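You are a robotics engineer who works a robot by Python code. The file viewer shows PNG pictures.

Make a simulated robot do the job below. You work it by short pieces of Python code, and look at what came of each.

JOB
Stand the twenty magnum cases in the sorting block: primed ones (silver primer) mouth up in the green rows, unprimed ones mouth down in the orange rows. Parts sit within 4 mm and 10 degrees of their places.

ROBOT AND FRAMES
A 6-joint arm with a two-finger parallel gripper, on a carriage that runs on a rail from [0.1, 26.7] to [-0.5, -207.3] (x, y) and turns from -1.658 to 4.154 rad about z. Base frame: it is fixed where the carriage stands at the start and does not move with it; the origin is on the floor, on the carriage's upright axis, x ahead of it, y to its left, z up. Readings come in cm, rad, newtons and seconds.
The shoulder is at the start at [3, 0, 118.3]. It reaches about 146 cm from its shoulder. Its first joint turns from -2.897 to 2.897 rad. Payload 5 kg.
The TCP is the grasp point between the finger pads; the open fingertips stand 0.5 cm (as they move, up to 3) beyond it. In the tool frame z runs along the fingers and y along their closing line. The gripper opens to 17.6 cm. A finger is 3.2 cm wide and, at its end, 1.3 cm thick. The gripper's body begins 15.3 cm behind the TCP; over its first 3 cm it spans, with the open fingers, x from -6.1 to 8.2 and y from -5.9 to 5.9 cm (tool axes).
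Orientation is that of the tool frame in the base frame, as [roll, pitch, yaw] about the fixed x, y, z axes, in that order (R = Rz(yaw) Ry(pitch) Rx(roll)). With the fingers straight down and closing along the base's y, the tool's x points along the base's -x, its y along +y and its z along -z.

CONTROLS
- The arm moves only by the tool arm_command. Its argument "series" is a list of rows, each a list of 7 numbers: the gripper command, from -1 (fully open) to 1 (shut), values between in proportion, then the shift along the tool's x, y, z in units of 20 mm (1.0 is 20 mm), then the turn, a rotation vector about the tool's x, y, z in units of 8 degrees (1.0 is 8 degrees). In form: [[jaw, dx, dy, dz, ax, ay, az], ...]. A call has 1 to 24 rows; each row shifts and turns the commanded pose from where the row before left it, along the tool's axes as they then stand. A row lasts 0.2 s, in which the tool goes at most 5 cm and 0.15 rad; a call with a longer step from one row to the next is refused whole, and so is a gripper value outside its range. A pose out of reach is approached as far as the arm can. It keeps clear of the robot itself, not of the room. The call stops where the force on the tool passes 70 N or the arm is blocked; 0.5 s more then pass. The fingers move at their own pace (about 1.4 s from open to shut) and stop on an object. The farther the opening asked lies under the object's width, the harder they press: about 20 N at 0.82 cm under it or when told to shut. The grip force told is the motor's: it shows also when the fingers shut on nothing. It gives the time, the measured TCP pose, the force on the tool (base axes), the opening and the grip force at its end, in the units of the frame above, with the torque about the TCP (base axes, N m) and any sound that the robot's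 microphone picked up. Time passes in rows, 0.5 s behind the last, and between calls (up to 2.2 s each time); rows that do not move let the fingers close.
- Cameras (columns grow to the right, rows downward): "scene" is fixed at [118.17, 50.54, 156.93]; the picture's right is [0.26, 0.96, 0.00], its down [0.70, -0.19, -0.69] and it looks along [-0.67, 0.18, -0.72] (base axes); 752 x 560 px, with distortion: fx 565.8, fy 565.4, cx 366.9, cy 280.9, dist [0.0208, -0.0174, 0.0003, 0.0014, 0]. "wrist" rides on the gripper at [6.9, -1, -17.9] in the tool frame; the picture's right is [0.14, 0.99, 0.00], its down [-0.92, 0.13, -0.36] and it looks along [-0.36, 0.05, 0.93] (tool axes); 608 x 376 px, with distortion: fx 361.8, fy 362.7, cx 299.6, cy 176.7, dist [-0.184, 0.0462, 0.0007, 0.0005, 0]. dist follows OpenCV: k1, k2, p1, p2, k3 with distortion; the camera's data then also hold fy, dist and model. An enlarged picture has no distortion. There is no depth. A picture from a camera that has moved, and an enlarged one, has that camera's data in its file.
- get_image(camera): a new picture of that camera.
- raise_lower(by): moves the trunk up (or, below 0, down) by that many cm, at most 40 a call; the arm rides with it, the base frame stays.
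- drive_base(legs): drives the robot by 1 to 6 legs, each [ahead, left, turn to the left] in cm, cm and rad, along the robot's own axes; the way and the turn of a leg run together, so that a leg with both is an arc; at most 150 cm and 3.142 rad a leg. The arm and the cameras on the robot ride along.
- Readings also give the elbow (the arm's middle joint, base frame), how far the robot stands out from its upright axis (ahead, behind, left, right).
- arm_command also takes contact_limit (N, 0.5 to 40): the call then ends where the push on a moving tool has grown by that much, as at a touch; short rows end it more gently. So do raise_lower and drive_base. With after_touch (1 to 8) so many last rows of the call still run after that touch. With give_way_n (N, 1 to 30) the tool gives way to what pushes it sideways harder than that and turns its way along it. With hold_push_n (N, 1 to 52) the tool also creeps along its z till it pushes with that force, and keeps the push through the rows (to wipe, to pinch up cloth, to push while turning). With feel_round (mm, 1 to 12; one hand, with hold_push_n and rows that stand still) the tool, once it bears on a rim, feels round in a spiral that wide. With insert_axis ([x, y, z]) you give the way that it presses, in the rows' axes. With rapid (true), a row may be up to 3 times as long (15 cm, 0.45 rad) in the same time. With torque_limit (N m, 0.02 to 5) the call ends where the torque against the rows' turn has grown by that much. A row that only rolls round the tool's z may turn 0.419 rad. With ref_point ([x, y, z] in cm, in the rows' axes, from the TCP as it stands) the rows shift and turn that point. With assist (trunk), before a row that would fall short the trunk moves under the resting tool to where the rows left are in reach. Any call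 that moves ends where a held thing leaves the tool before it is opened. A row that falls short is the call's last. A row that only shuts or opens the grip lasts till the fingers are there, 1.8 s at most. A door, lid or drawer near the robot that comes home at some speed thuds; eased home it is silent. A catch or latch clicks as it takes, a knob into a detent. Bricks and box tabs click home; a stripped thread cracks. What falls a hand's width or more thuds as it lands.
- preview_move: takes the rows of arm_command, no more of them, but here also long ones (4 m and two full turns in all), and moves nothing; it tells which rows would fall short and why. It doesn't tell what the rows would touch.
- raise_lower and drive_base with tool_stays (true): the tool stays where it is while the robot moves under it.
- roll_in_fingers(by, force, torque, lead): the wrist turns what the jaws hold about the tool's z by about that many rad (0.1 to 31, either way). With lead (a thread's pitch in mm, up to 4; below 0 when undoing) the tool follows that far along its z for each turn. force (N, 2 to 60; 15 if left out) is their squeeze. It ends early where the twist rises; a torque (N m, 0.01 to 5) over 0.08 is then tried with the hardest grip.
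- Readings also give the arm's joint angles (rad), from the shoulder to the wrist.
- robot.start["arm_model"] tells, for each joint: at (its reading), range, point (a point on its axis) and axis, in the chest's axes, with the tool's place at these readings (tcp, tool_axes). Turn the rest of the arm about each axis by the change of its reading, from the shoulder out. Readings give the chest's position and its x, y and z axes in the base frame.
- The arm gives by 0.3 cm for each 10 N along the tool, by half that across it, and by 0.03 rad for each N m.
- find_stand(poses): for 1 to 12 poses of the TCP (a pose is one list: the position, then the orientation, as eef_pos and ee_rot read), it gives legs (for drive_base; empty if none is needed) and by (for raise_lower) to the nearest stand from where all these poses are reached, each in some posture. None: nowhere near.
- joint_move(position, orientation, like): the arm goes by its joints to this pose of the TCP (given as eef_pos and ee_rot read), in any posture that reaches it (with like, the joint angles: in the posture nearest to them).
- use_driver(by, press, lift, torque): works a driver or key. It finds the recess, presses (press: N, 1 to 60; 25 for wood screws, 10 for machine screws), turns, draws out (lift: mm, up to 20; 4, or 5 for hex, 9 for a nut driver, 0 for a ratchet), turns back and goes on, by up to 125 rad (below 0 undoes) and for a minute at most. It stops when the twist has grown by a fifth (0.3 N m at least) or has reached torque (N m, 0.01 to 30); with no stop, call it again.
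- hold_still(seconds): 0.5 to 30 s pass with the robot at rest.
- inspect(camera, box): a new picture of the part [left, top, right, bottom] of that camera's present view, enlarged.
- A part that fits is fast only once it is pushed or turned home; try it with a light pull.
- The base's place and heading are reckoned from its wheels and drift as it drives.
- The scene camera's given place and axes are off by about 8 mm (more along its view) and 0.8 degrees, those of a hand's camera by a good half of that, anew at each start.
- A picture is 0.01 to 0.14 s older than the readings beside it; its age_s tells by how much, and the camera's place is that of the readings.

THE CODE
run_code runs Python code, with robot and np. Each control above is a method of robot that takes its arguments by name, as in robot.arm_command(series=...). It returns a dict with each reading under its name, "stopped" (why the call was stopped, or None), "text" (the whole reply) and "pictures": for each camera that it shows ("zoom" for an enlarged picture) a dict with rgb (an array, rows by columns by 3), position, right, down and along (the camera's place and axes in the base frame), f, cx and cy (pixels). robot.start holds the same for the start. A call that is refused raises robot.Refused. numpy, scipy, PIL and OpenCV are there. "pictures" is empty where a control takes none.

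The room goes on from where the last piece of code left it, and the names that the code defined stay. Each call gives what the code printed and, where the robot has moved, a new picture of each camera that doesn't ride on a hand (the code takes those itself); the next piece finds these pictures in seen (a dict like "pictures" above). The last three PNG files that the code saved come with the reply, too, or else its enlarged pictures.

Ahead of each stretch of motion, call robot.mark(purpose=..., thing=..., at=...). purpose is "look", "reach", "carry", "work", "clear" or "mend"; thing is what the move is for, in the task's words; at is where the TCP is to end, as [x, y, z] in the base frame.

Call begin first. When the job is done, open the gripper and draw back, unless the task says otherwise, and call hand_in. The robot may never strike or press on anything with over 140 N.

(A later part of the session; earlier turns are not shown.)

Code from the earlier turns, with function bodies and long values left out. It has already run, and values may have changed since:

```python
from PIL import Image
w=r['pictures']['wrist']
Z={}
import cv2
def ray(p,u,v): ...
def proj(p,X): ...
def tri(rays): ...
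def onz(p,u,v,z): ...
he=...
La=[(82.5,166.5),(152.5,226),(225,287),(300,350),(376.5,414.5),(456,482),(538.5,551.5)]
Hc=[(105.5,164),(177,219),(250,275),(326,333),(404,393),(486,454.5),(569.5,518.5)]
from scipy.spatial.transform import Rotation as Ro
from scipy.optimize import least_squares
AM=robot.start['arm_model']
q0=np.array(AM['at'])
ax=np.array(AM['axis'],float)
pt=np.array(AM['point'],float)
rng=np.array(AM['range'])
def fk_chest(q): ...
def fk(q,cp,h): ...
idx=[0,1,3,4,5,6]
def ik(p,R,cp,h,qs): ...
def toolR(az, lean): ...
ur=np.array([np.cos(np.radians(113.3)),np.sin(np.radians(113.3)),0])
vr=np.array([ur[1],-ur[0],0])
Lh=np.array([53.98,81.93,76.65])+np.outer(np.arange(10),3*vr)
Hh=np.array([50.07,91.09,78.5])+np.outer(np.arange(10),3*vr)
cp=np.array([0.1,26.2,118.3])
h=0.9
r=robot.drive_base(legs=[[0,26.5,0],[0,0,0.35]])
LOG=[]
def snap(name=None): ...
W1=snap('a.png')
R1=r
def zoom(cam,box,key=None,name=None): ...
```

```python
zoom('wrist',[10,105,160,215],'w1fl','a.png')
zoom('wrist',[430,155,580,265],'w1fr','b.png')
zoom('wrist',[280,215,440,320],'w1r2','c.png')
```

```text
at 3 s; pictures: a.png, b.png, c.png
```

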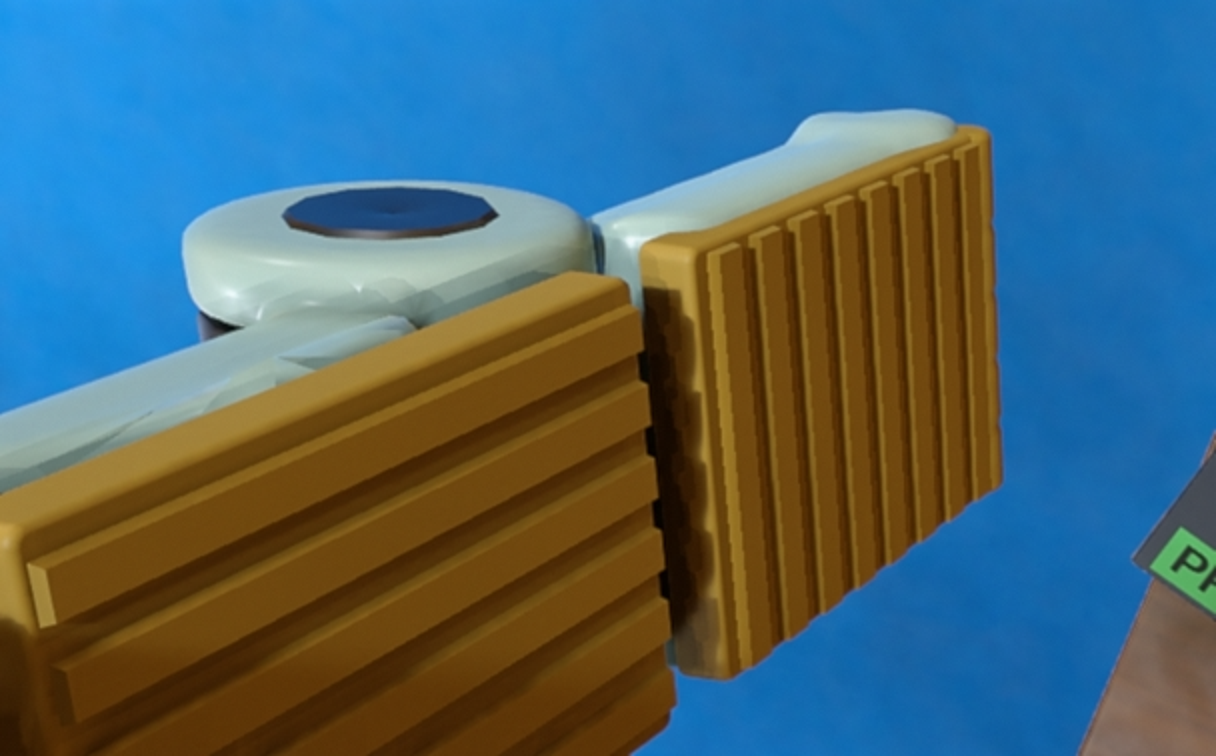

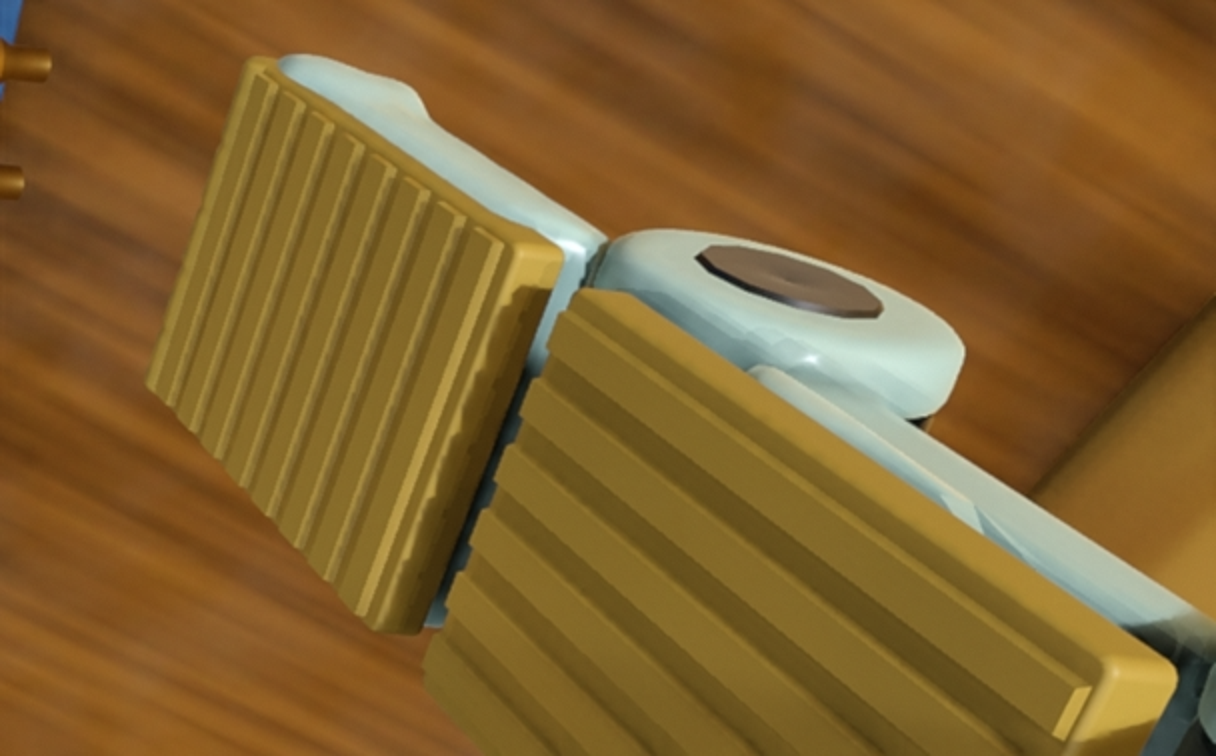

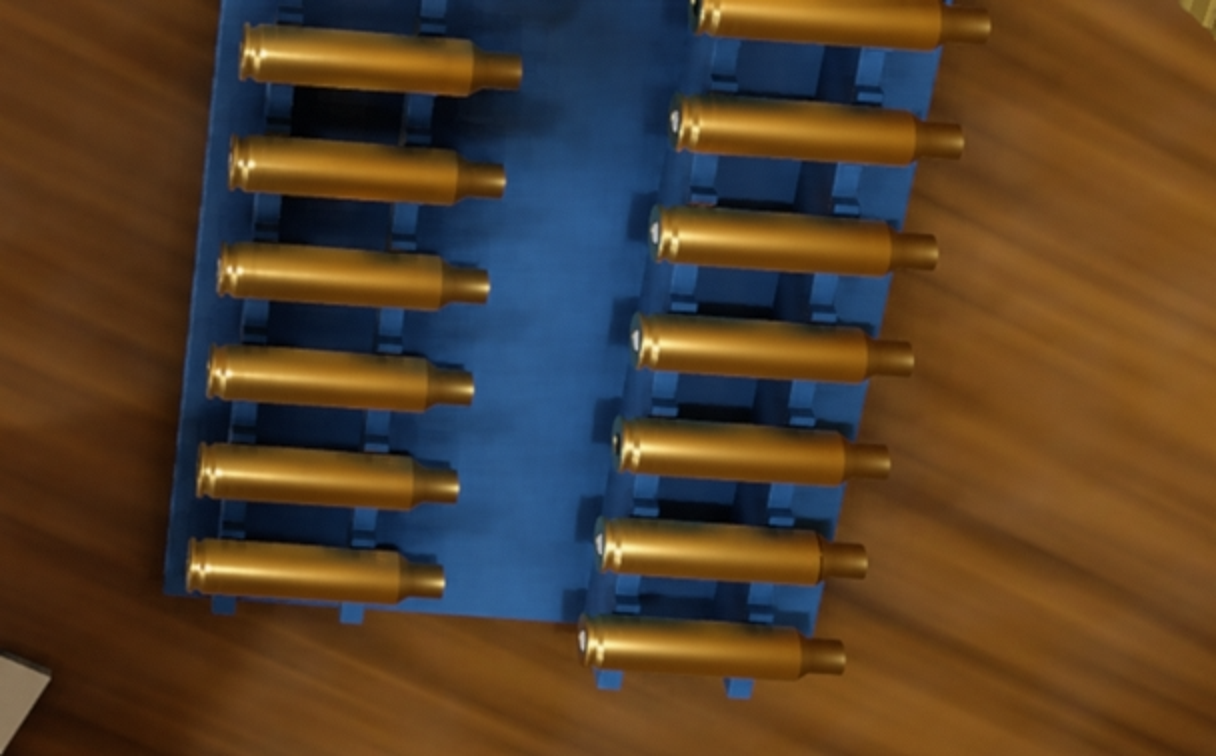

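```python
from scipy.ndimage import map_coordinates, gaussian_filter
def rv(v): return Ro.from_rotvec(v).as_matrix()
def orth(M):
    U,_,V=np.linalg.svd(M);return U@V
def camR(p): return orth(np.c_[p['right'],p['down'],p['along']])
def eR(r): return Ro.from_euler('xyz',r['ee_rot']).as_matrix()
W0=w
for p,rr in ((W0,robot.start),(W1,R1)):
    print('mount',eR(rr).T@(p['position']-np.array(rr['eef_pos'])),(eR(rr).T@camR(p)).T.ravel())
# ---- model
M=dict(bx=56.6,by=67.45,bz=78.2,byaw=np.radians(-12.6),bpi=2.82,bpj=2.82,hr=0.9,
       rx=53.98,ry=81.93,rz=76.65,ryaw=np.radians(23.3),rp=3.0,hu=9.96,hv=0.,hz=1.85,L=6.5,cr=0.65)
PRIMED=[1,0,0,1,0,1,1,0,0,0, 1,0,0,0,1,1,1,0,1,1]
DEV=np.zeros((20,3))  # axial, lateral at head, lateral at mouth
def hole(i,j,M=M):
    c,s=np.cos(M['byaw']),np.sin(M['byaw'])
    return np.array([M['bx']+i*M['bpi']*c-j*M['bpj']*s,M['by']+i*M['bpi']*s+j*M['bpj']*c,M['bz']])
def rackax(M=M):
    c,s=np.cos(M['ryaw']),np.sin(M['ryaw']);return np.array([-s,c,0]),np.array([c,s,0])
def casept(k,s,M=M,D=None):
    D=DEV if D is None else D
    u,v=rackax(M);row,n=divmod(k,10);t=s/M['L']
    return np.array([M['rx'],M['ry'],M['rz']+row*M['hz']])+u*(row*M['hu']+s+D[k,0])+v*(n*M['rp']+row*M['hv']+D[k,1]*(1-t)+D[k,2]*t)
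def pcam(p,C,R,X):
    c=(np.atleast_2d(X)-C)@R
    return np.c_[p['cx']+p['f']*c[:,0]/c[:,2],p['cy']+p['f']*c[:,1]/c[:,2]]
def chan(p,kind):
    key='_'+kind
    if key not in p:
        a=p['rgb'].astype(float)
        g={'lum':a.mean(2),'blue':a[...,2],'rb':(a[...,0]-a[...,2])/(a[...,0]+a[...,2]+25)*100,'log':np.log(a.mean(2)+8)*50}[kind]
        p[key]=gaussian_filter(g,0.7)
    return p[key]
def edge(g,P,N,w,sign):
    t=np.arange(-w,w+.01,0.25)
    xs=P[:,0,None]+N[:,0,None]*t;ys=P[:,1,None]+N[:,1,None]*t
    ok=(xs.min(1)>1)&(ys.min(1)>1)&(xs.max(1)<g.shape[1]-2)&(ys.max(1)<g.shape[0]-2)
    v=map_coordinates(g,[ys,xs],order=1,mode='nearest');d=(v[:,4:]-v[:,:-4]);tt=t[2:-2]
    d=d*sign if sign else np.abs(d)
    k=d.argmax(1);st=d.max(1);off=np.zeros(len(P))
    for n in range(len(P)):
        a,b=max(k[n]-4,0),min(k[n]+5,len(tt));ww=np.clip(d[n,a:b]-0.5*st[n],0,None)
        off[n]=(ww@tt[a:b])/max(ww.sum(),1e-9)
    ok&=(k>0)&(k<len(tt)-1)
    return off,st,ok
def circle(p,C,R,X,nrm,rad,kind,sign,w,minst=3,mask=None):
    e1=np.cross(nrm,[0.3,0.1,0.9]);e1/=np.linalg.norm(e1);e2=np.cross(nrm,e1);th=np.linspace(0,2*np.pi,48,endpoint=False)
    P0=pcam(p,C,R,X+rad*(np.outer(np.cos(th),e1)+np.outer(np.sin(th),e2)));c=pcam(p,C,R,X)[0]
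    T=np.roll(P0,-1,0)-np.roll(P0,1,0);N=np.c_[T[:,1],-T[:,0]];N/=np.linalg.norm(N,axis=1)[:,None];N*=np.sign(((P0-c)*N).sum(1))[:,None]
    sh=np.zeros(2);sc=0.
    for ww in (w,max(w/2,2.5),2.5):
        P=P0+sh+sc*(P0-c);off,st,ok=edge(chan(p,kind),P,N,ww,sign);ok&=st>minst
        if mask is not None: ok&=~mask(P)
        if ok.sum()<30: return None
        A=np.c_[N,((P0-c)*N).sum(1)][ok];b=off[ok];wt=np.ones(len(b))
        for it in range(8):
            x=np.linalg.lstsq(A*wt[:,None],b*wt,rcond=None)[0];res=A@x-b;wt=1/np.sqrt(1+(res/0.5)**2)
        sh+=x[:2];sc+=x[2]
    if (np.abs(res)<0.8).sum()<28: return None
    return c+sh,rad*(1+sc),np.median(np.abs(res))
def midline(p,C,R,k,s0,s1,w,mask=None):
    ss=np.linspace(s0,s1,7);X=np.array([casept(k,s) for s in ss]);u,v=rackax()
    side=np.cross(u,X-C);side/=np.linalg.norm(side,axis=1)[:,None]
    Pa=pcam(p,C,R,X+M['cr']*side);Pb=pcam(p,C,R,X-M['cr']*side);Pc=pcam(p,C,R,X)
    t=Pc[-1]-Pc[0];t/=np.linalg.norm(t);n=np.array([t[1],-t[0]]);n*=np.sign(n@(Pa[0]-Pb[0]));N=np.tile(n,(7,1))
    oa,sa,ka=edge(chan(p,'rb'),Pa,N,w,-1);ob,sb,kb=edge(chan(p,'rb'),Pb,-N,w,-1)
    ok=ka&kb&(sa>8)&(sb>8)
    if mask is not None: ok&=~mask(Pa)&~mask(Pb)
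    if ok.sum()<4: return None
    m=((oa-ob)/2)[ok];hw=((Pa-Pb)@n/2)[ok]
    if np.median(np.abs(m-np.median(m)))>0.6: return None
    return Pc[3]+n*np.median(m),n,ss[3],M['cr']*np.median(1+(oa+ob)[ok]/2/hw)
for key in ('e',):
    p=Z[key];C,R=p['position'],camR(p)
    for i in range(5):
        print([circle(p,C,R,hole(i,j),np.array([0,0,1.]),0.9,'log',1,8) for j in range(4)])
p=Z['w1b'];C,R=p['position'],camR(p);print(pcam(p,C,R,np.array([hole(0,0),hole(0,3),hole(4,0),hole(4,3)]))*2)
p=Z['w1r'];print(pcam(p,C,R,np.array([casept(0,0),casept(0,6.5),casept(10,0),casept(10,6.5)]))*2)
```

```text
mount [  7.     -0.855 -18.009] [ 0.139  0.99   0.    -0.924  0.13  -0.361 -0.358  0.05   0.933]
mount [  6.785  -0.968 -17.957] [ 0.136  0.991 -0.001 -0.924  0.126 -0.361 -0.357  0.05   0.933]
[(array([183.108, 119.73 ]), np.float64(0.8783416208825695), np.float64(0.22342174083409974)), (array([263.165, 116.79 ]), np.float64(0.8795684492022406), np.float64(0.20659050769200393)), (array([342.996, 113.879]), np.float64(0.879798160378676), np.float64(0.2067914104314897)), (array([422.769, 111.007]), np.float64(0.8804958254468997), np.float64(0.205551333793883))]
[(array([187.197, 183.239]), np.float64(0.8789501670006027), np.float64(0.19339893525178314)), (array([268.764, 180.164]), np.float64(0.8796322533005091), np.float64(0.22143249177388402)), (array([350.158, 177.13 ]), np.float64(0.880943244230178), np.float64(0.25070556208348416)), (array([431.457, 174.094]), np.float64(0.8816121164585106), np.float64(0.202527746772534))]
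[(array([191.39, 249.26]), np.float64(0.8801524370263075), np.float64(0.2137718471497308)), (array([274.575, 246.048]), np.float64(0.8785719114881235), np.float64(0.21375147050931265)), (array([357.734, 242.811]), np.float64(0.8785547807372334), np.float64(0.2125785763165402)), (array([440.56, 239.67]), np.float64(0.8801851212960874), np.float64(0.21955804571092302))]
[(array([195.729, 317.987]), np.float64(0.8798678576866225), np.float64(0.16724505219079677)), (array([280.661, 314.605]), np.float64(0.8776330316292565), np.float64(0.23086496599468412)), (array([365.431, 311.264]), np.float64(0.8796520076180409), np.float64(0.20534792477597388)), (array([450.027, 307.944]), np.float64(0.8800146665293946), np.float64(0.2338768781880952))]
[(array([200.314, 389.578]), np.float64(0.8783071028490631), np.float64(0.19514816267316587)), (array([287.   , 386.078]), np.float64(0.8790848056423592), np.float64(0.18807819103092951)), (array([373.517, 382.581]), np.float64(0.8782097024228235), np.float64(0.23270292049203395)), (array([459.873, 379.164]), np.float64(0.8811443813074211), np.float64(0.25179546454145146))]
[[645.166 179.488]
 [877.399 365.839]
 [420.723 460.135]
 [648.02  626.138]]
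[[ 248.47   219.82 ]
 [ 588.071  248.569]
 [ 790.307  294.63 ]
 [1137.244  323.898]]
at 3 s; pictures: none, as the robot has not moved
```

```python
MK=list(M.keys());M0=dict(M)
MSIG=dict(bx=3,by=3,bz=3,byaw=.1,bpi=.1,bpj=.1,hr=.1,rx=3,ry=3,rz=3,ryaw=.1,rp=.1,hu=1,hv=.3,hz=1,L=.3,cr=.1)
CAL=dict(scene=np.zeros(6),he=np.zeros(6));POSE={}   # POSE[stop]=6-vector
MOUNT_R=orth(np.array([[0.138,0.9904,0.],[-0.9236,0.129,-0.361],[-0.3576,0.05,0.9326]]).T);MOUNT_P=np.array([6.9,-0.95,-17.95])
def tool_nom(p):
    Rt=camR(p)@MOUNT_R.T;return p['position']-Rt@MOUNT_P,Rt
def campose(p,CAL=CAL,POSE=POSE):
    if p.get('stop') is None:
        d=CAL['scene'];return p['position']+d[:3],rv(d[3:])@camR(p)
    t,Rt=tool_nom(p);d=POSE.get(p['stop'],np.zeros(6));h=CAL['he']
    t=t+d[:3];Rt=rv(d[3:])@Rt
    return t+Rt@(MOUNT_P+h[:3]),Rt@rv(h[3:])@MOUNT_R
def camtool(CAL=CAL):
    h=CAL['he'];return MOUNT_P+h[:3],rv(h[3:])@MOUNT_R
OBS={}  # key -> list of (kind,args,pix,normal or None,sigma)
def point(kind,a,M,D):
    if kind=='hole': return hole(*a,M)
    if kind=='case': return casept(*a,M,D)
    if kind=='tool': return np.array(a)
PSIG=[0.05,0.0015]
def solve(verbose=True,fit_dev=True):
    stops=sorted({Z[k]['stop'] for k in OBS if Z[k].get('stop') is not None})
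    def unpack(x):
        m=dict(zip(MK,x[:len(MK)]));n=len(MK);c=dict(scene=x[n:n+6],he=x[n+6:n+12]);n+=12
        D=x[n:n+60].reshape(20,3);n+=60
        return m,c,D,{s:x[n+6*i:n+6*i+6] for i,s in enumerate(stops)}
    pre={}
    for key,L in OBS.items():
        if not L: continue
        pre[key]=dict(kind=np.array([o[0] for o in L]),a=np.array([list(o[1])+[0]*(3-len(o[1])) for o in L],float),pix=np.array([o[2] for o in L]),
            line=np.array([o[3] is not None for o in L]),n=np.array([o[3] if o[3] is not None else (0,0) for o in L],float),sig=np.array([o[4] for o in L]))
    def obsres(key,m,c,D,ps):
        q=pre[key];p=Z[key];C,R=campose(p,c,ps);a=q['a'];X=np.zeros((len(a),3));h=q['kind']=='hole';k=q['kind']=='case';t=q['kind']=='tool'
        if h.any():
            cc,ss=np.cos(m['byaw']),np.sin(m['byaw']);i=a[h,0]*m['bpi'];j=a[h,1]*m['bpj']
            X[h]=np.c_[m['bx']+i*cc-j*ss,m['by']+i*ss+j*cc,np.full(h.sum(),m['bz'])]
        if k.any():
            u,v=rackax(m);kk=a[k,0].astype(int);s=np.where(a[k,1]<0,m['L'],a[k,1]);row,n=kk//10,kk%10;tt=s/m['L']
            X[k]=np.array([m['rx'],m['ry'],m['rz']])+np.outer(row*m['hz'],[0,0,1])+np.outer(row*m['hu']+s+D[kk,0],u)+np.outer(n*m['rp']+row*m['hv']+D[kk,1]*(1-tt)+D[kk,2]*tt,v)
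        if t.any():
            Ct,Rt=camtool(c);X[t]=C+(a[t]-Ct)@Rt@R.T
        e=(pcam(p,C,R,X)-q['pix'])/q['sig'][:,None]
        return np.r_[e[~q['line']].ravel(),(e*q['n']).sum(1)[q['line']]]
    def f(x):
        m,c,D,ps=unpack(x);out=[]
        for key in pre:
            e=obsres(key,m,c,D,ps);out.append(np.sign(e)*np.sqrt(8*(np.sqrt(1+e*e/4)-1)))
        out+= [np.array([(m[k]-M0[k])/MSIG[k] for k in MK]),c['scene']/np.array([.8]*3+[.012]*3),c['he']/np.array([.3]*3+[.006]*3),(D/np.array([.05,.03,.03])).ravel(),np.array([(m['bpi']-m['bpj'])/.003])]
        for s in stops: out.append(ps[s]/np.array([PSIG[0]]*3+[PSIG[1]]*3))
        return np.concatenate(out)
    x0=np.r_[[M[k] for k in MK],CAL['scene'],CAL['he'],DEV.ravel(),np.concatenate([POSE.get(s,np.zeros(6)) for s in stops])]
    s=least_squares(f,x0,x_scale='jac',max_nfev=25)
    m,c,D,ps=unpack(s.x);M.update(m);CAL.update(c);DEV[:]=D;POSE.update(ps)
    sd=np.sqrt(np.diag(np.linalg.inv(s.jac.T@s.jac)))
    if verbose:
        print({k:'%.3f(%.3f)'%(M[k],sd[i]) for i,k in enumerate(MK)});n=len(MK)
        print('scene',CAL['scene'],sd[n:n+6]);print('he',CAL['he'][:3],CAL['he'][3:]*1000,sd[n+6:n+9],sd[n+9:n+12]*1000)
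        for st in stops: print('pose',st,POSE[st][:3],POSE[st][3:]*1000)
        print({k:(len(OBS[k]),round(float(np.sqrt(np.mean(obsres(k,m,c,D,ps)**2))),2)) for k in pre})
PRESENT=[True]*20;FILLED={}
def measure(key,w=5,mask=None,holes=True,cases=True):
    p=Z[key];C,R=campose(p);L=[];u,v=rackax();H,Wd=p['rgb'].shape[:2];info=dict(hr=[],cr=[],pr=[],mr=[])
    def inside(X):
        q=pcam(p,C,R,X)[0];return (X-C)@R[:,2]>0 and 8<q[0]<Wd-8 and 8<q[1]<H-8
    def sig(X): return 0.25+0.006*p['f']/np.linalg.norm(X-C)
    pres=p.setdefault('present',list(PRESENT));fil=p.setdefault('filled',dict(FILLED))
    if holes:
      for i in range(5):
        for j in range(4):
            X=hole(i,j)
            if (i,j) in fil or not inside(X): continue
            o=circle(p,C,R,X,np.array([0,0,1.]),.88,'log',1,w,mask=mask)
            if o and abs(o[1]-.88)<.04: L.append(('hole',(i,j),o[0],None,sig(X)));info['hr'].append(o[1])
    if cases:
      for k in range(20):
        if not pres[k]: continue
        X=casept(k,0);dv=(C-X)/np.linalg.norm(C-X)
        if -dv@u>0.35 and inside(X):
            o=circle(p,C,R,X,u,.25,'blue' if PRIMED[k] else 'lum',-1 if PRIMED[k] else 1,w,mask=mask)
            if o: L.append(('case',(k,0),o[0],None,sig(X)*1.3));info['pr'].append(o[1])
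        for s0,s1 in ((1.0,2.6),(3.0,4.6)):
            if inside(casept(k,(s0+s1)/2)):
                o=midline(p,C,R,k,s0,s1,w,mask)
                if o and abs(o[3]-.65)<.06: L.append(('case',(k,o[2]),o[0],o[1],sig(X)*1.3));info['cr'].append(o[3])
    OBS[key]=L+p.get('manual',[]);return {a:(len(b),round(float(np.median(b)),3)) for a,b in info.items() if b}
for k in ('w1b','w1r','w1r2','w1fl','w1fr'): Z[k]['stop']=1
OBS.clear()
OBS['e']=[('hole',(i,j),he[i][j],None,1) for i in range(5) for j in range(4)]
OBS['a']=[('case',(k,0),La[k],None,1) for k in range(7)]+[('case',(0,-1),(236,69),None,3)]
OBS['c']=[('case',(10+k,0),Hc[k],None,1) for k in range(7)]
OBS['w1b']=[('hole',a,np.array(b)/2,None,1) for a,b in (((0,0),(603,182)),((0,3),(840,370)),((4,0),(379,468)),((4,3),(611,636)))]
OBS['w1r']=[('case',a,np.array(b)/2,None,1) for a,b in (((0,0),(211,223)),((0,-1),(564,250)),((10,0),(765,295)),((10,-1),(1127,324)),((3,0),(167,660)),((3,-1),(497,683)))]
OBS['w1r2']=[('case',a,np.array(b)/2,None,1) for a,b in (((9,0),(190,563)),((9,-1),(442,581)),((19,0),(584,641)),((19,-1),(841,657)))]
solve()
Z['w1r']['manual']=[o for o in OBS['w1r']];Z['w1r2']['manual']=[o for o in OBS['w1r2']]
for it in range(2):
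    for k in ('a','b','c','d','e','w1b','w1r','w1r2'): print(k,measure(k))
    solve()
print(DEV.T)
```

```text
{'bx': '56.710(0.322)', 'by': '66.716(0.335)', 'bz': '79.565(0.569)', 'byaw': '-0.213(0.005)', 'bpi': '2.786(0.025)', 'bpj': '2.786(0.025)', 'hr': '0.900(0.100)', 'rx': '53.863(0.327)', 'ry': '81.146(0.358)', 'rz': '78.100(0.595)', 'ryaw': '0.414(0.005)', 'rp': '2.980(0.027)', 'hu': '9.913(0.100)', 'hv': '0.006(0.030)', 'hz': '1.838(0.052)', 'L': '6.533(0.068)', 'cr': '0.650(0.100)'}
scene [-0.035 -0.726  0.39   0.006  0.005  0.005] [0.664 0.522 0.463 0.004 0.003 0.005]
he [-0.045  0.108  0.083] [-0.236  1.676 -2.053] [0.289 0.287 0.282] [4.184 3.805 4.978]
pose 1 [ 0.     0.003 -0.002] [-0.069  0.093  0.11 ]
{'e': (20, 0.15), 'a': (8, 0.21), 'c': (7, 0.18), 'w1b': (4, 0.33), 'w1r': (6, 0.43), 'w1r2': (4, 0.2)}
a {'cr': (8, 0.665), 'pr': (12, 0.252)}
b {'cr': (8, 0.623), 'pr': (8, 0.254)}
c {'cr': (13, 0.668), 'pr': (8, 0.251)}
d {'cr': (8, 0.674), 'pr': (6, 0.252)}
e {'hr': (20, 0.874), 'cr': (3, 0.672), 'pr': (4, 0.25)}
w1b {'hr': (16, 0.847), 'cr': (4, 0.665)}
w1r {'cr': (13, 0.659)}
w1r2 {'cr': (18, 0.657)}
{'bx': '56.787(0.295)', 'by': '66.653(0.297)', 'bz': '79.609(0.537)', 'byaw': '-0.214(0.005)', 'bpi': '2.778(0.024)', 'bpj': '2.779(0.024)', 'hr': '0.900(0.100)', 'rx': '53.946(0.299)', 'ry': '81.059(0.318)', 'rz': '78.071(0.550)', 'ryaw': '0.415(0.005)', 'rp': '2.976(0.026)', 'hu': '9.926(0.090)', 'hv': '0.017(0.017)', 'hz': '1.801(0.025)', 'L': '6.548(0.064)', 'cr': '0.650(0.100)'}
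scene [-0.215 -0.711  0.492  0.005  0.003  0.004] [0.65  0.474 0.385 0.002 0.001 0.005]
he [-0.068  0.1    0.097] [ 1.173  1.608 -2.344] [0.288 0.286 0.28 ] [2.473 2.162 4.849]
pose 1 [ 0.001  0.003 -0.003] [-0.149  0.067  0.13 ]
{'e': (27, 0.3), 'a': (20, 0.64), 'c': (21, 0.72), 'w1b': (20, 0.4), 'w1r': (19, 0.5), 'w1r2': (22, 0.76), 'b': (16, 0.99), 'd': (14, 0.59)}
a {'cr': (15, 0.664), 'pr': (12, 0.252)}
b {'cr': (10, 0.621), 'pr': (8, 0.254)}
c {'cr': (12, 0.671), 'pr': (8, 0.251)}
d {'cr': (9, 0.671), 'pr': (6, 0.252)}
e {'hr': (20, 0.872), 'cr': (3, 0.675), 'pr': (4, 0.25)}
w1b {'hr': (15, 0.847), 'cr': (4, 0.663)}
w1r {'cr': (14, 0.659)}
w1r2 {'cr': (18, 0.655)}
{'bx': '56.762(0.296)', 'by': '66.658(0.298)', 'bz': '79.549(0.537)', 'byaw': '-0.214(0.005)', 'bpi': '2.781(0.024)', 'bpj': '2.781(0.024)', 'hr': '0.900(0.100)', 'rx': '53.914(0.299)', 'ry': '81.079(0.318)', 'rz': '78.007(0.551)', 'ryaw': '0.415(0.005)', 'rp': '2.978(0.026)', 'hu': '9.932(0.090)', 'hv': '0.015(0.016)', 'hz': '1.809(0.024)', 'L': '6.554(0.064)', 'cr': '0.650(0.100)'}
scene [-0.176 -0.747  0.47   0.005  0.003  0.004] [0.651 0.474 0.385 0.002 0.001 0.005]
he [-0.065  0.106  0.093] [ 0.898  2.263 -2.444] [0.288 0.286 0.28 ] [2.496 2.191 4.85 ]
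pose 1 [ 0.001  0.003 -0.003] [-0.149  0.11   0.135]
{'e': (27, 0.31), 'a': (27, 0.84), 'c': (20, 0.74), 'w1b': (19, 0.37), 'w1r': (20, 0.55), 'w1r2': (22, 0.79), 'b': (18, 0.97), 'd': (15, 0.6)}
[[ 0.026  0.005  0.004  0.02  -0.008  0.008  0.006 -0.015 -0.024 -0.021  0.019 -0.005 -0.008 -0.007  0.01   0.006  0.006 -0.019  0.001 -0.003]
 [-0.002 -0.01  -0.017 -0.01   0.006  0.001 -0.001 -0.009  0.002  0.021 -0.     0.004  0.006  0.002  0.004  0.008  0.009  0.018  0.02   0.025]
 [ 0.019  0.044  0.003  0.007  0.011  0.017 -0.01  -0.02  -0.05  -0.003 -0.013 -0.01  -0.01  -0.019 -0.012 -0.016 -0.009  0.003 -0.018  0.008]]
at 3 s; pictures: none, as the robot has not moved
```

```python
Ct,Rt=camtool()
def tray(p,u,v):
    Ct,Rt=camtool();d=Rt@np.array([(u-p['cx'])/p['f'],(v-p['cy'])/p['f'],1]);return Ct,d/np.linalg.norm(d)
def wray(p,u,v):
    C,R=campose(p);d=R@np.array([(u-p['cx'])/p['f'],(v-p['cy'])/p['f'],1]);return C,d/np.linalg.norm(d)
def plane(r,k,val): o,d=r;return o+d*(val-o[k])/d[k]
for key,y,pts in (('w1fl',-8.805,[(989,127),(1002,487),(699,250),(728,679)]),('w1fr',8.805,[(247,57),(146,386),(515,250),(373,632)])):
    for q in pts: print(key,plane(tray(Z[key],q[0]/2-.25,q[1]/2-.25),1,y))
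zoom('scene',[325,115,385,175],'g1a','a.png');zoom('scene',[425,75,485,135],'g1b','b.png')
t1,Rt1=tool_nom(Z['w1b']);print(t1,Ro.from_matrix(Rt1).as_euler('xyz'))
for k in ('g1a','g1b'):
    C,R=campose(Z[k]);print(pcam(Z[k],C,R,t1+np.array([[x,y,.5] for y in(-8.8,8.8) for x in (-1.6,1.6)])@Rt1.T))
```

```text
w1fl [ 2.126 -8.805 -0.307]
w1fl [-1.048 -8.805 -0.277]
w1fl [ 2.163 -8.805 -4.392]
w1fl [-0.859 -8.805 -4.46 ]
w1fr [1.991 8.805 0.42 ]
w1fr [-1.225  8.805  0.321]
w1fr [ 2.027  8.805 -3.889]
w1fr [-1.081  8.805 -3.936]
[ 47.717  74.94  110.464] [-3.139  0.002 -2.787]
[[ 458.984  512.389]
 [ 341.436  415.573]
 [1319.797  161.742]
 [1194.301   79.64 ]]
[[-475.556  885.456]
 [-593.265  788.507]
 [ 386.444  534.326]
 [ 260.775  452.112]]
at 3 s; pictures: a.png, b.png
```

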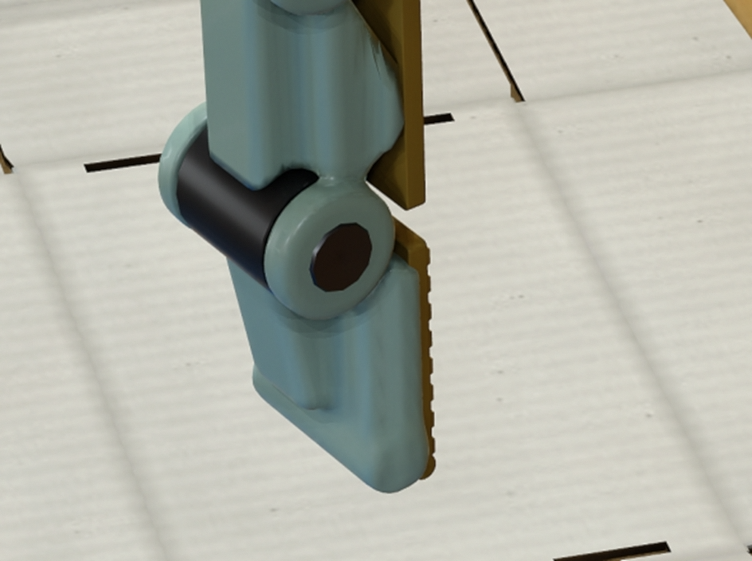

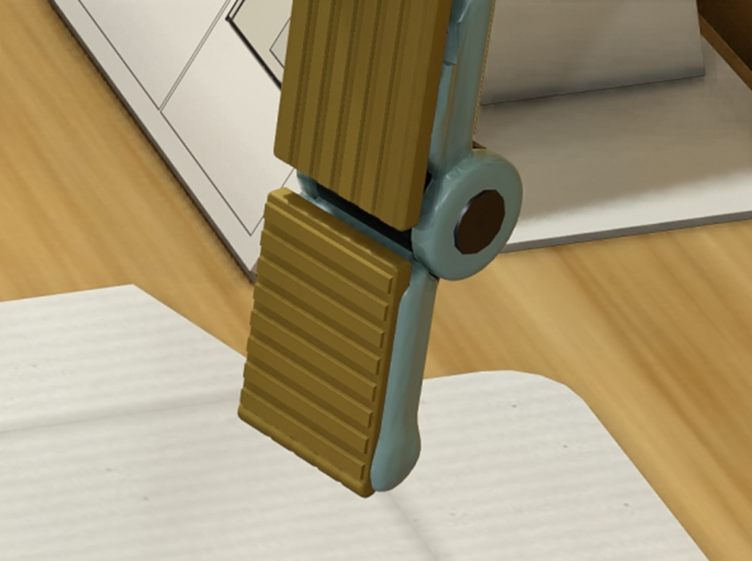

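```python
Z['w1fl']['manual']=[('tool',(x,-8.8,.48),np.array(q)/2-.25,None,4.) for x,q in ((1.58,(989,127)),(-1.58,(1002,487)))]
Z['w1fr']['manual']=[('tool',(x,8.8,.48),np.array(q)/2-.25,None,4.) for x,q in ((1.58,(247,57)),(-1.58,(146,386)))]
OBS['w1fl']=Z['w1fl']['manual'];OBS['w1fr']=Z['w1fr']['manual']
solve()
for k in ('g1a','g1b'):
    C,R=campose(Z[k]);print(pcam(Z[k],C,R,t1+np.array([[x,y,.5] for y in(-8.8,8.8) for x in (-1.6,1.6)])@Rt1.T))
CMD=dict(p=t1.copy(),R=Rt1.copy(),jaw=-1.)
def jaw_of(gap): return 1-2*gap/17.6
def rows_for(poses,jaws,p=None,R=None):
    p=CMD['p'] if p is None else p;R=CMD['R'] if R is None else R;rows=[]
    for (p2,R2),j in zip(poses,jaws):
        d=R.T@(p2-p);a=Ro.from_matrix(R.T@R2).as_rotvec()
        assert np.linalg.norm(d)<4.99 and np.linalg.norm(a)<0.1495,(d,a)
        rows.append([float(j),*map(float,d/2),*map(float,a/np.radians(8))]);p,R=p2,R2
    return rows
def slerp(Ra,Rb,t): return Ra@rv(t*Ro.from_matrix(Ra.T@Rb).as_rotvec())
def ease(n,a=0.25,b=0.25):
    t=(np.arange(n)+.5)/n;v=np.minimum(1,np.minimum(t/a if a else 1,(1-t)/b if b else 1))*np.ones(n);return np.cumsum(v)/v.sum()
def line(p0,R0,p1,R1,vmax=3.5,wmax=0.13,nmin=2):
    ang=np.linalg.norm(Ro.from_matrix(R0.T@R1).as_rotvec());dist=np.linalg.norm(p1-p0);n=nmin
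    while True:
        s=ease(n);m=np.diff(np.r_[0,s]).max()
        if m*dist<=vmax and m*ang<=wmax: break
        n+=1
    return [(p0+(p1-p0)*t,slerp(R0,R1,t)) for t in s]
HIST=[]
def run(poses,jaws,quiet=False,**kw):
    if np.isscalar(jaws): jaws=[jaws]*len(poses)
    r=robot.arm_command(series=rows_for(poses,jaws),**kw)
    CMD.update(p=poses[-1][0].copy(),R=poses[-1][1].copy(),jaw=jaws[-1]);HIST.append({k:v for k,v in r.items() if k!='pictures'})
    if not quiet or r['stopped']: print(r['text'])
    return r
def stop(n,boxes,names=()):
    p=snap();p['stop']=n;Z['s%s'%n]=p;t,Rt=tool_nom(p)
    print('stop',n,'cam-tool minus cmd',t-CMD['p'],Ro.from_matrix(Rt@CMD['R'].T).as_rotvec()*1000)
    for i,b in enumerate(boxes):
        z=zoom('wrist',b,'s%s_%d'%(n,i),names[i] if i<len(names) else None);z['stop']=n
    return p
def azr(): return np.degrees(M['ryaw'])+90
Rg=toolR(azr(),30);C1=casept(0,5.4)-[0,0,.7];tg=C1-1.6*Rg[:,0]-3*Rg[:,2];pre=tg+[0,0,5];print(tg)
pm=CMD['p']+(pre-CMD['p'])*0.55;Rm=slerp(CMD['R'],Rg,0.6)
P=line(CMD['p'],CMD['R'],pm,Rm);print(len(P),pm)
JN=jaw_of(1.72)
robot.mark(purpose='reach',thing='primed magnum case',at=[float(x) for x in tg])
r=run(P,JN)
p=stop(2,[]);Image.fromarray(p['rgb']).resize((1216,752),Image.BICUBIC).save('a.png')
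```

```text
{'bx': '57.078(0.147)', 'by': '66.946(0.097)', 'bz': '79.215(0.421)', 'byaw': '-0.216(0.003)', 'bpi': '2.777(0.023)', 'bpj': '2.778(0.023)', 'hr': '0.900(0.100)', 'rx': '54.275(0.130)', 'ry': '81.358(0.120)', 'rz': '77.676(0.435)', 'ryaw': '0.413(0.004)', 'rp': '2.974(0.025)', 'hu': '9.919(0.086)', 'hv': '0.016(0.016)', 'hz': '1.808(0.024)', 'L': '6.546(0.061)', 'cr': '0.650(0.100)'}
scene [ 0.013 -0.607  0.054  0.005  0.003  0.001] [0.636 0.336 0.292 0.002 0.001 0.003]
he [-0.503  0.274  0.493] [0.539 2.123 0.291] [0.056 0.07  0.071] [2.437 2.169 3.203]
pose 1 [-0.     0.003 -0.001] [-0.296  0.157  0.128]
{'e': (27, 0.31), 'a': (27, 0.84), 'c': (20, 0.73), 'w1b': (19, 0.38), 'w1r': (20, 0.55), 'w1r2': (22, 0.79), 'b': (18, 0.97), 'd': (15, 0.6), 'w1fl': (2, 0.38), 'w1fr': (2, 0.32)}
[[ 434.642  483.423]
 [ 316.87   387.169]
 [1297.458  132.978]
 [1171.771   51.433]]
[[-499.931  856.45 ]
 [-617.865  760.064]
 [ 364.074  505.523]
 [ 238.214  423.866]]
[52.067 86.439 80.374]
10 [50.11  81.264 96.665]
time_s: 5.5
eef_pos: [50.02, 81.29, 96.61]
ee_rot: [-3.028, 0.319, 2.626]
ft_force: [0.2, -0.7, -1.0]
torque: [-0.03, 0.04, -0.01]
finger_gap: 1.77
grasp_force: 0.1
joint angles: [-0.646, 0.695, 0.0, 1.881, -0.497, 0.731, 1.936]
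elbow: [27.25, 65.13, 165.37]
joints allow a turn about the tool's z of: [1.047, -4.887]
trunk travel left (down, up): [-15.0, 20.0]
robot x, y, heading: [-0.22, 26.28, 0.356]
stands out: [71.3, 102.4, 51.5, 245.1]
chest position: [-0.01, 26.37, 118.36]
chest axes: [[0.9376, 0.3477, -0.0002], [-0.3477, 0.9376, 0.0], [0.0002, 0.0, 1.0]]
stop 2 cam-tool minus cmd [-0.046  0.037  0.096] [-7.275  1.291  5.172]
at 5 s; pictures: scene, a.png
```

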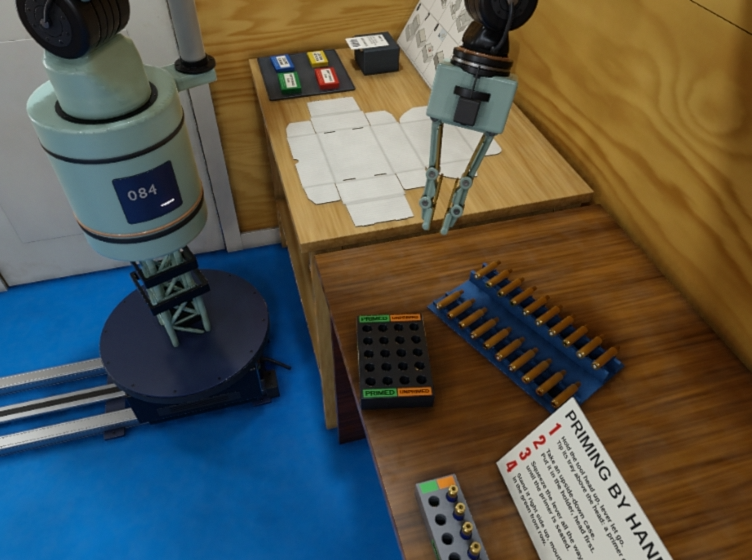

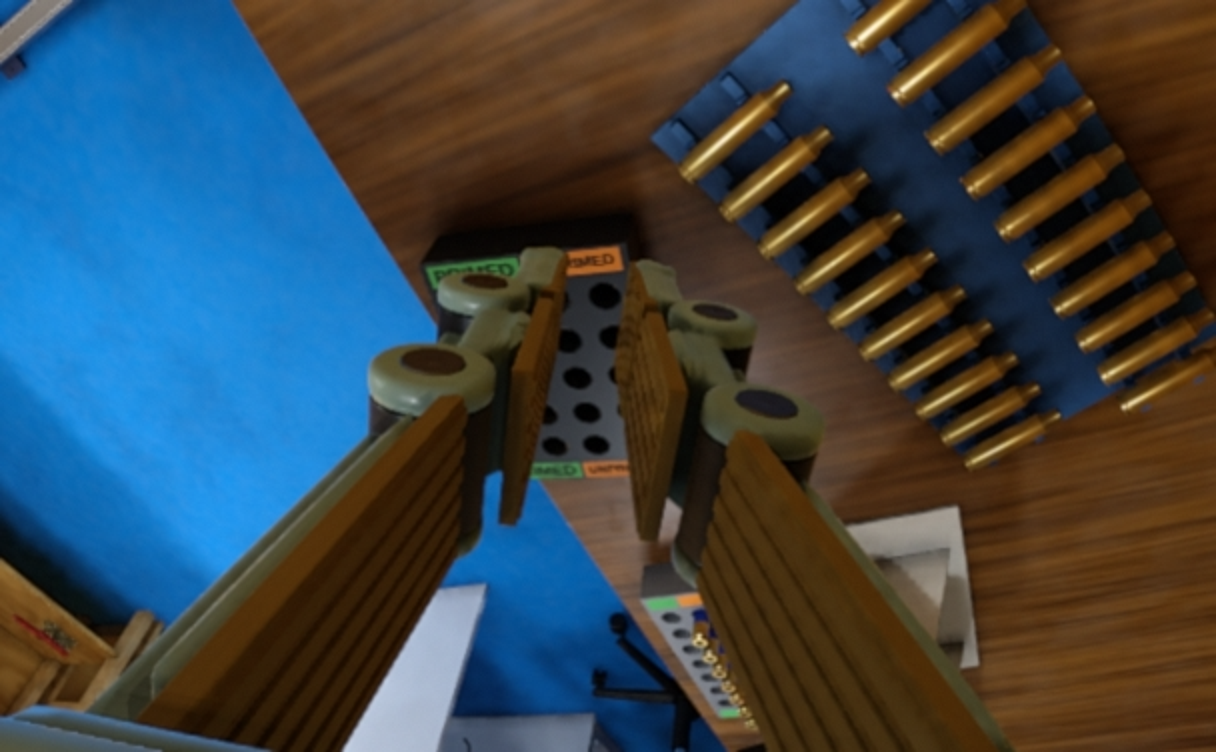

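```python
for key,b,nm in (('s2_0',[320,0,500,150],None),('s2_1',[410,70,608,245],None),('s2_2',[240,110,360,250],'a.png'),('s2_3',[255,115,345,205],'b.png')):
    z=zoom('wrist',b,key,nm);z['stop']=2
zoom('scene',[400,160,500,240],'g2','c.png');
Z['g2']['tool']=2
```

```text
at 5 s; pictures: a.png, b.png, c.png
```

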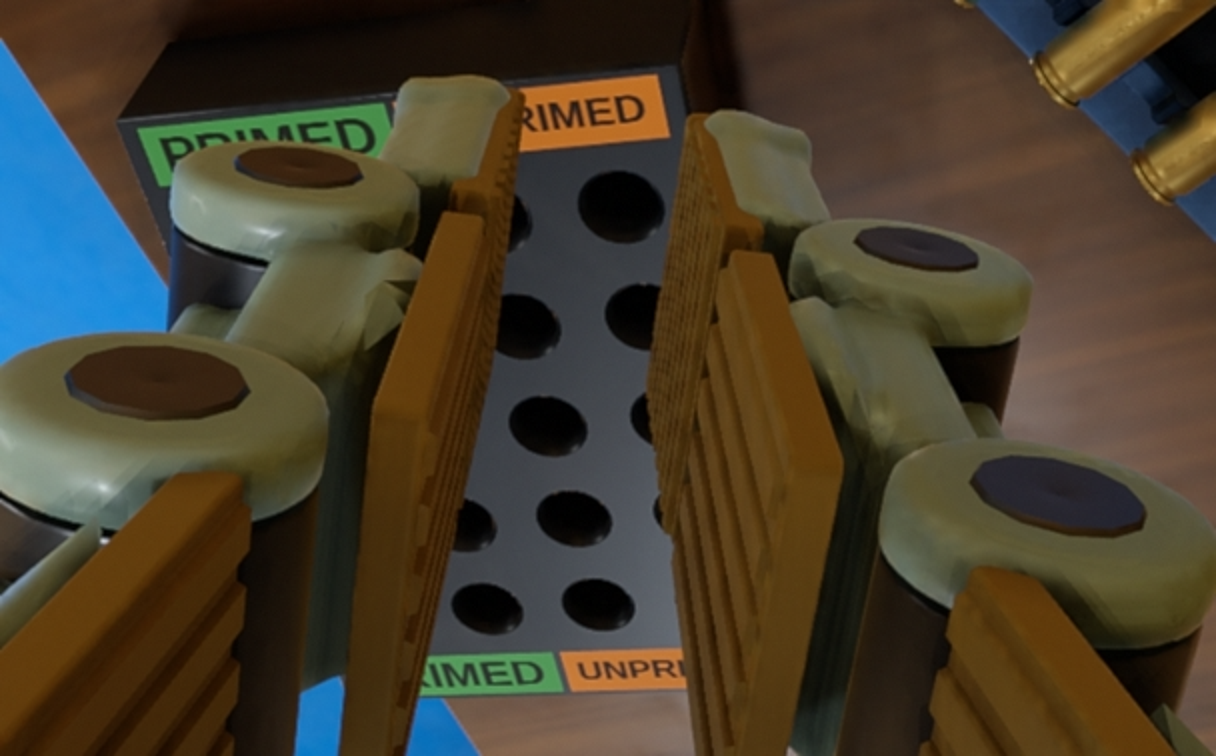

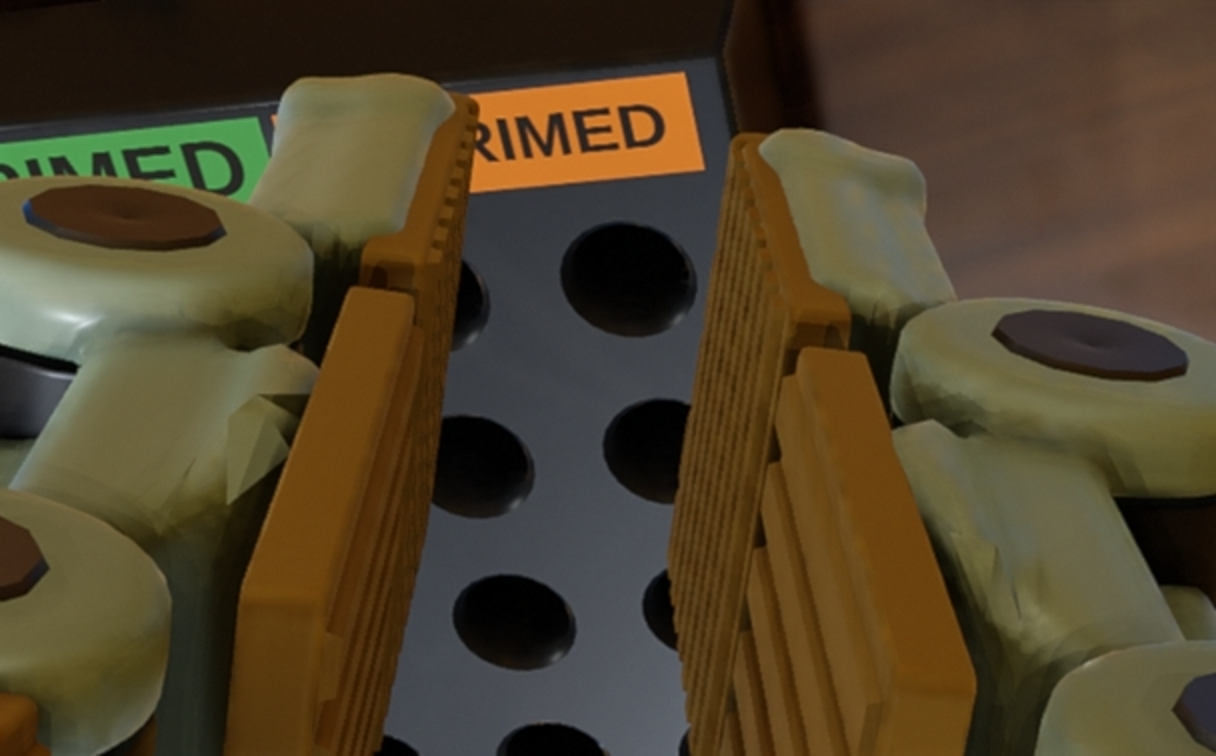

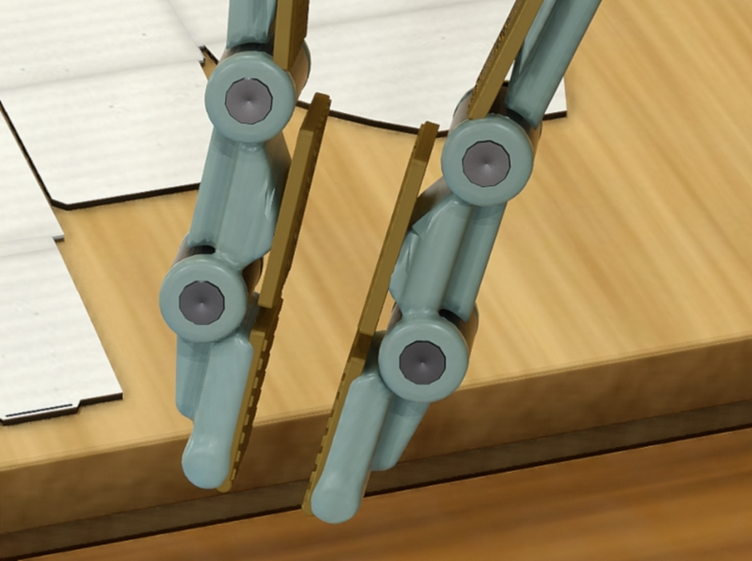

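```python
def overlay(key,name,scale=2):
    p=Z[key];C,R=campose(p);im=cv2.resize(p['rgb'],None,fx=scale,fy=scale,interpolation=cv2.INTER_CUBIC).copy();u,v=rackax()
    def circ(X,n,rad,col):
        if (X-C)@R[:,2]<3: return
        e1=np.cross(n,[.3,.1,.9]);e1/=np.linalg.norm(e1);e2=np.cross(n,e1);th=np.linspace(0,2*np.pi,40)
        q=(pcam(p,C,R,X+rad*(np.outer(np.cos(th),e1)+np.outer(np.sin(th),e2)))+.5)*scale-.5
        if np.abs(q).max()<5000: cv2.polylines(im,[np.round(q*8).astype(np.int32)],False,col,1,cv2.LINE_AA,3)
    for i in range(5):
        for j in range(4): circ(hole(i,j),np.array([0,0,1.]),.88,(0,255,0))
    for k in range(20):
        if p.get('present',PRESENT)[k]: circ(casept(k,0),u,.66,(255,0,0));circ(casept(k,M['L']),u,.42,(255,0,255))
    for o in OBS.get(key,[]): cv2.circle(im,tuple(int(x) for x in (np.array(o[2])+.5)*scale),3,(0,255,255),-1)
    Image.fromarray(im).save(name)
for k in ('s2_0','s2_1','s2_2'): print(k,measure(k,w=8))
solve()
for k in ('s2_0','s2_1','s2_2'): print(k,measure(k,w=4))
solve()
overlay('s2_0','a.png');overlay('s2_1','b.png');overlay('s2_2','c.png')
for q in ((478,101),(735,137)): print(plane(tray(Z['s2_3'],q[0]/2-.25,q[1]/2-.25),0,1.58))
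print(plane(tray(Z['s2_3'],667/2-.25,570/2-.25),0,-1.58))
def tool_est(n):
    t,Rt=tool_nom(Z['s%s'%n]);d=POSE.get(n,np.zeros(6));return t+d[:3],rv(d[3:])@Rt
t,Rt=tool_est(2)
for q in ((230,488),(305,510)):
    o,d=wray(Z['g2'],*q);print(plane((Rt.T@(o-t),Rt.T@d),0,-1.58))
```

```text
s2_0 {'cr': (9, 0.677)}
s2_1 {'cr': (11, 0.674)}
s2_2 {'hr': (7, 0.855)}
{'bx': '56.996(0.078)', 'by': '67.000(0.081)', 'bz': '79.241(0.157)', 'byaw': '-0.215(0.003)', 'bpi': '2.774(0.010)', 'bpj': '2.774(0.010)', 'hr': '0.900(0.100)', 'rx': '54.182(0.073)', 'ry': '81.387(0.065)', 'rz': '77.717(0.164)', 'ryaw': '0.415(0.003)', 'rp': '2.970(0.011)', 'hu': '9.898(0.045)', 'hv': '0.020(0.016)', 'hz': '1.821(0.016)', 'L': '6.546(0.034)', 'cr': '0.650(0.100)'}
scene [-0.114 -0.504 -0.051  0.006  0.003  0.003] [0.3   0.271 0.213 0.002 0.001 0.003]
he [-0.535  0.248  0.49 ] [-0.968  3.933 -0.281] [0.049 0.062 0.068] [1.765 1.603 2.98 ]
pose 1 [-0.025  0.002  0.004] [-0.086 -0.461  1.045]
pose 2 [ 0.025  0.    -0.005] [ 0.763  0.359 -0.813]
{'e': (27, 0.33), 'a': (27, 0.86), 'c': (20, 0.77), 'w1b': (19, 0.38), 'w1r': (20, 0.53), 'w1r2': (22, 0.77), 'b': (18, 0.97), 'd': (15, 0.62), 'w1fl': (2, 0.32), 'w1fr': (2, 0.37), 's2_0': (9, 0.72), 's2_1': (11, 1.38), 's2_2': (7, 0.31)}
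s2_0 {'cr': (11, 0.684)}
s2_1 {'cr': (13, 0.675)}
s2_2 {'hr': (6, 0.852)}
{'bx': '57.002(0.078)', 'by': '67.005(0.081)', 'bz': '79.228(0.156)', 'byaw': '-0.215(0.003)', 'bpi': '2.775(0.010)', 'bpj': '2.775(0.010)', 'hr': '0.900(0.100)', 'rx': '54.196(0.073)', 'ry': '81.397(0.066)', 'rz': '77.705(0.164)', 'ryaw': '0.414(0.003)', 'rp': '2.971(0.011)', 'hu': '9.905(0.044)', 'hv': '0.019(0.016)', 'hz': '1.818(0.016)', 'L': '6.549(0.034)', 'cr': '0.650(0.100)'}
scene [-0.094 -0.528 -0.022  0.006  0.003  0.002] [0.3   0.272 0.213 0.002 0.001 0.003]
he [-0.535  0.239  0.492] [-1.503  3.889  0.215] [0.049 0.062 0.068] [1.754 1.6   2.971]
pose 1 [-0.022  0.005  0.007] [-0.35  -0.652  1.094]
pose 2 [ 0.022 -0.003 -0.007] [ 1.151  0.214 -0.859]
{'e': (27, 0.33), 'a': (27, 0.87), 'c': (20, 0.77), 'w1b': (19, 0.39), 'w1r': (20, 0.52), 'w1r2': (22, 0.77), 'b': (18, 0.97), 'd': (15, 0.62), 'w1fl': (2, 0.32), 'w1fr': (2, 0.33), 's2_0': (11, 0.77), 's2_1': (13, 1.43), 's2_2': (6, 0.23)}
[ 1.58  -0.877  2.833]
[1.58  0.898 2.804]
[-1.58   0.887  2.632]
[-1.58  -0.894  2.606]
[-1.58   0.961  2.635]
at 5 s; pictures: a.png, b.png, c.png
```

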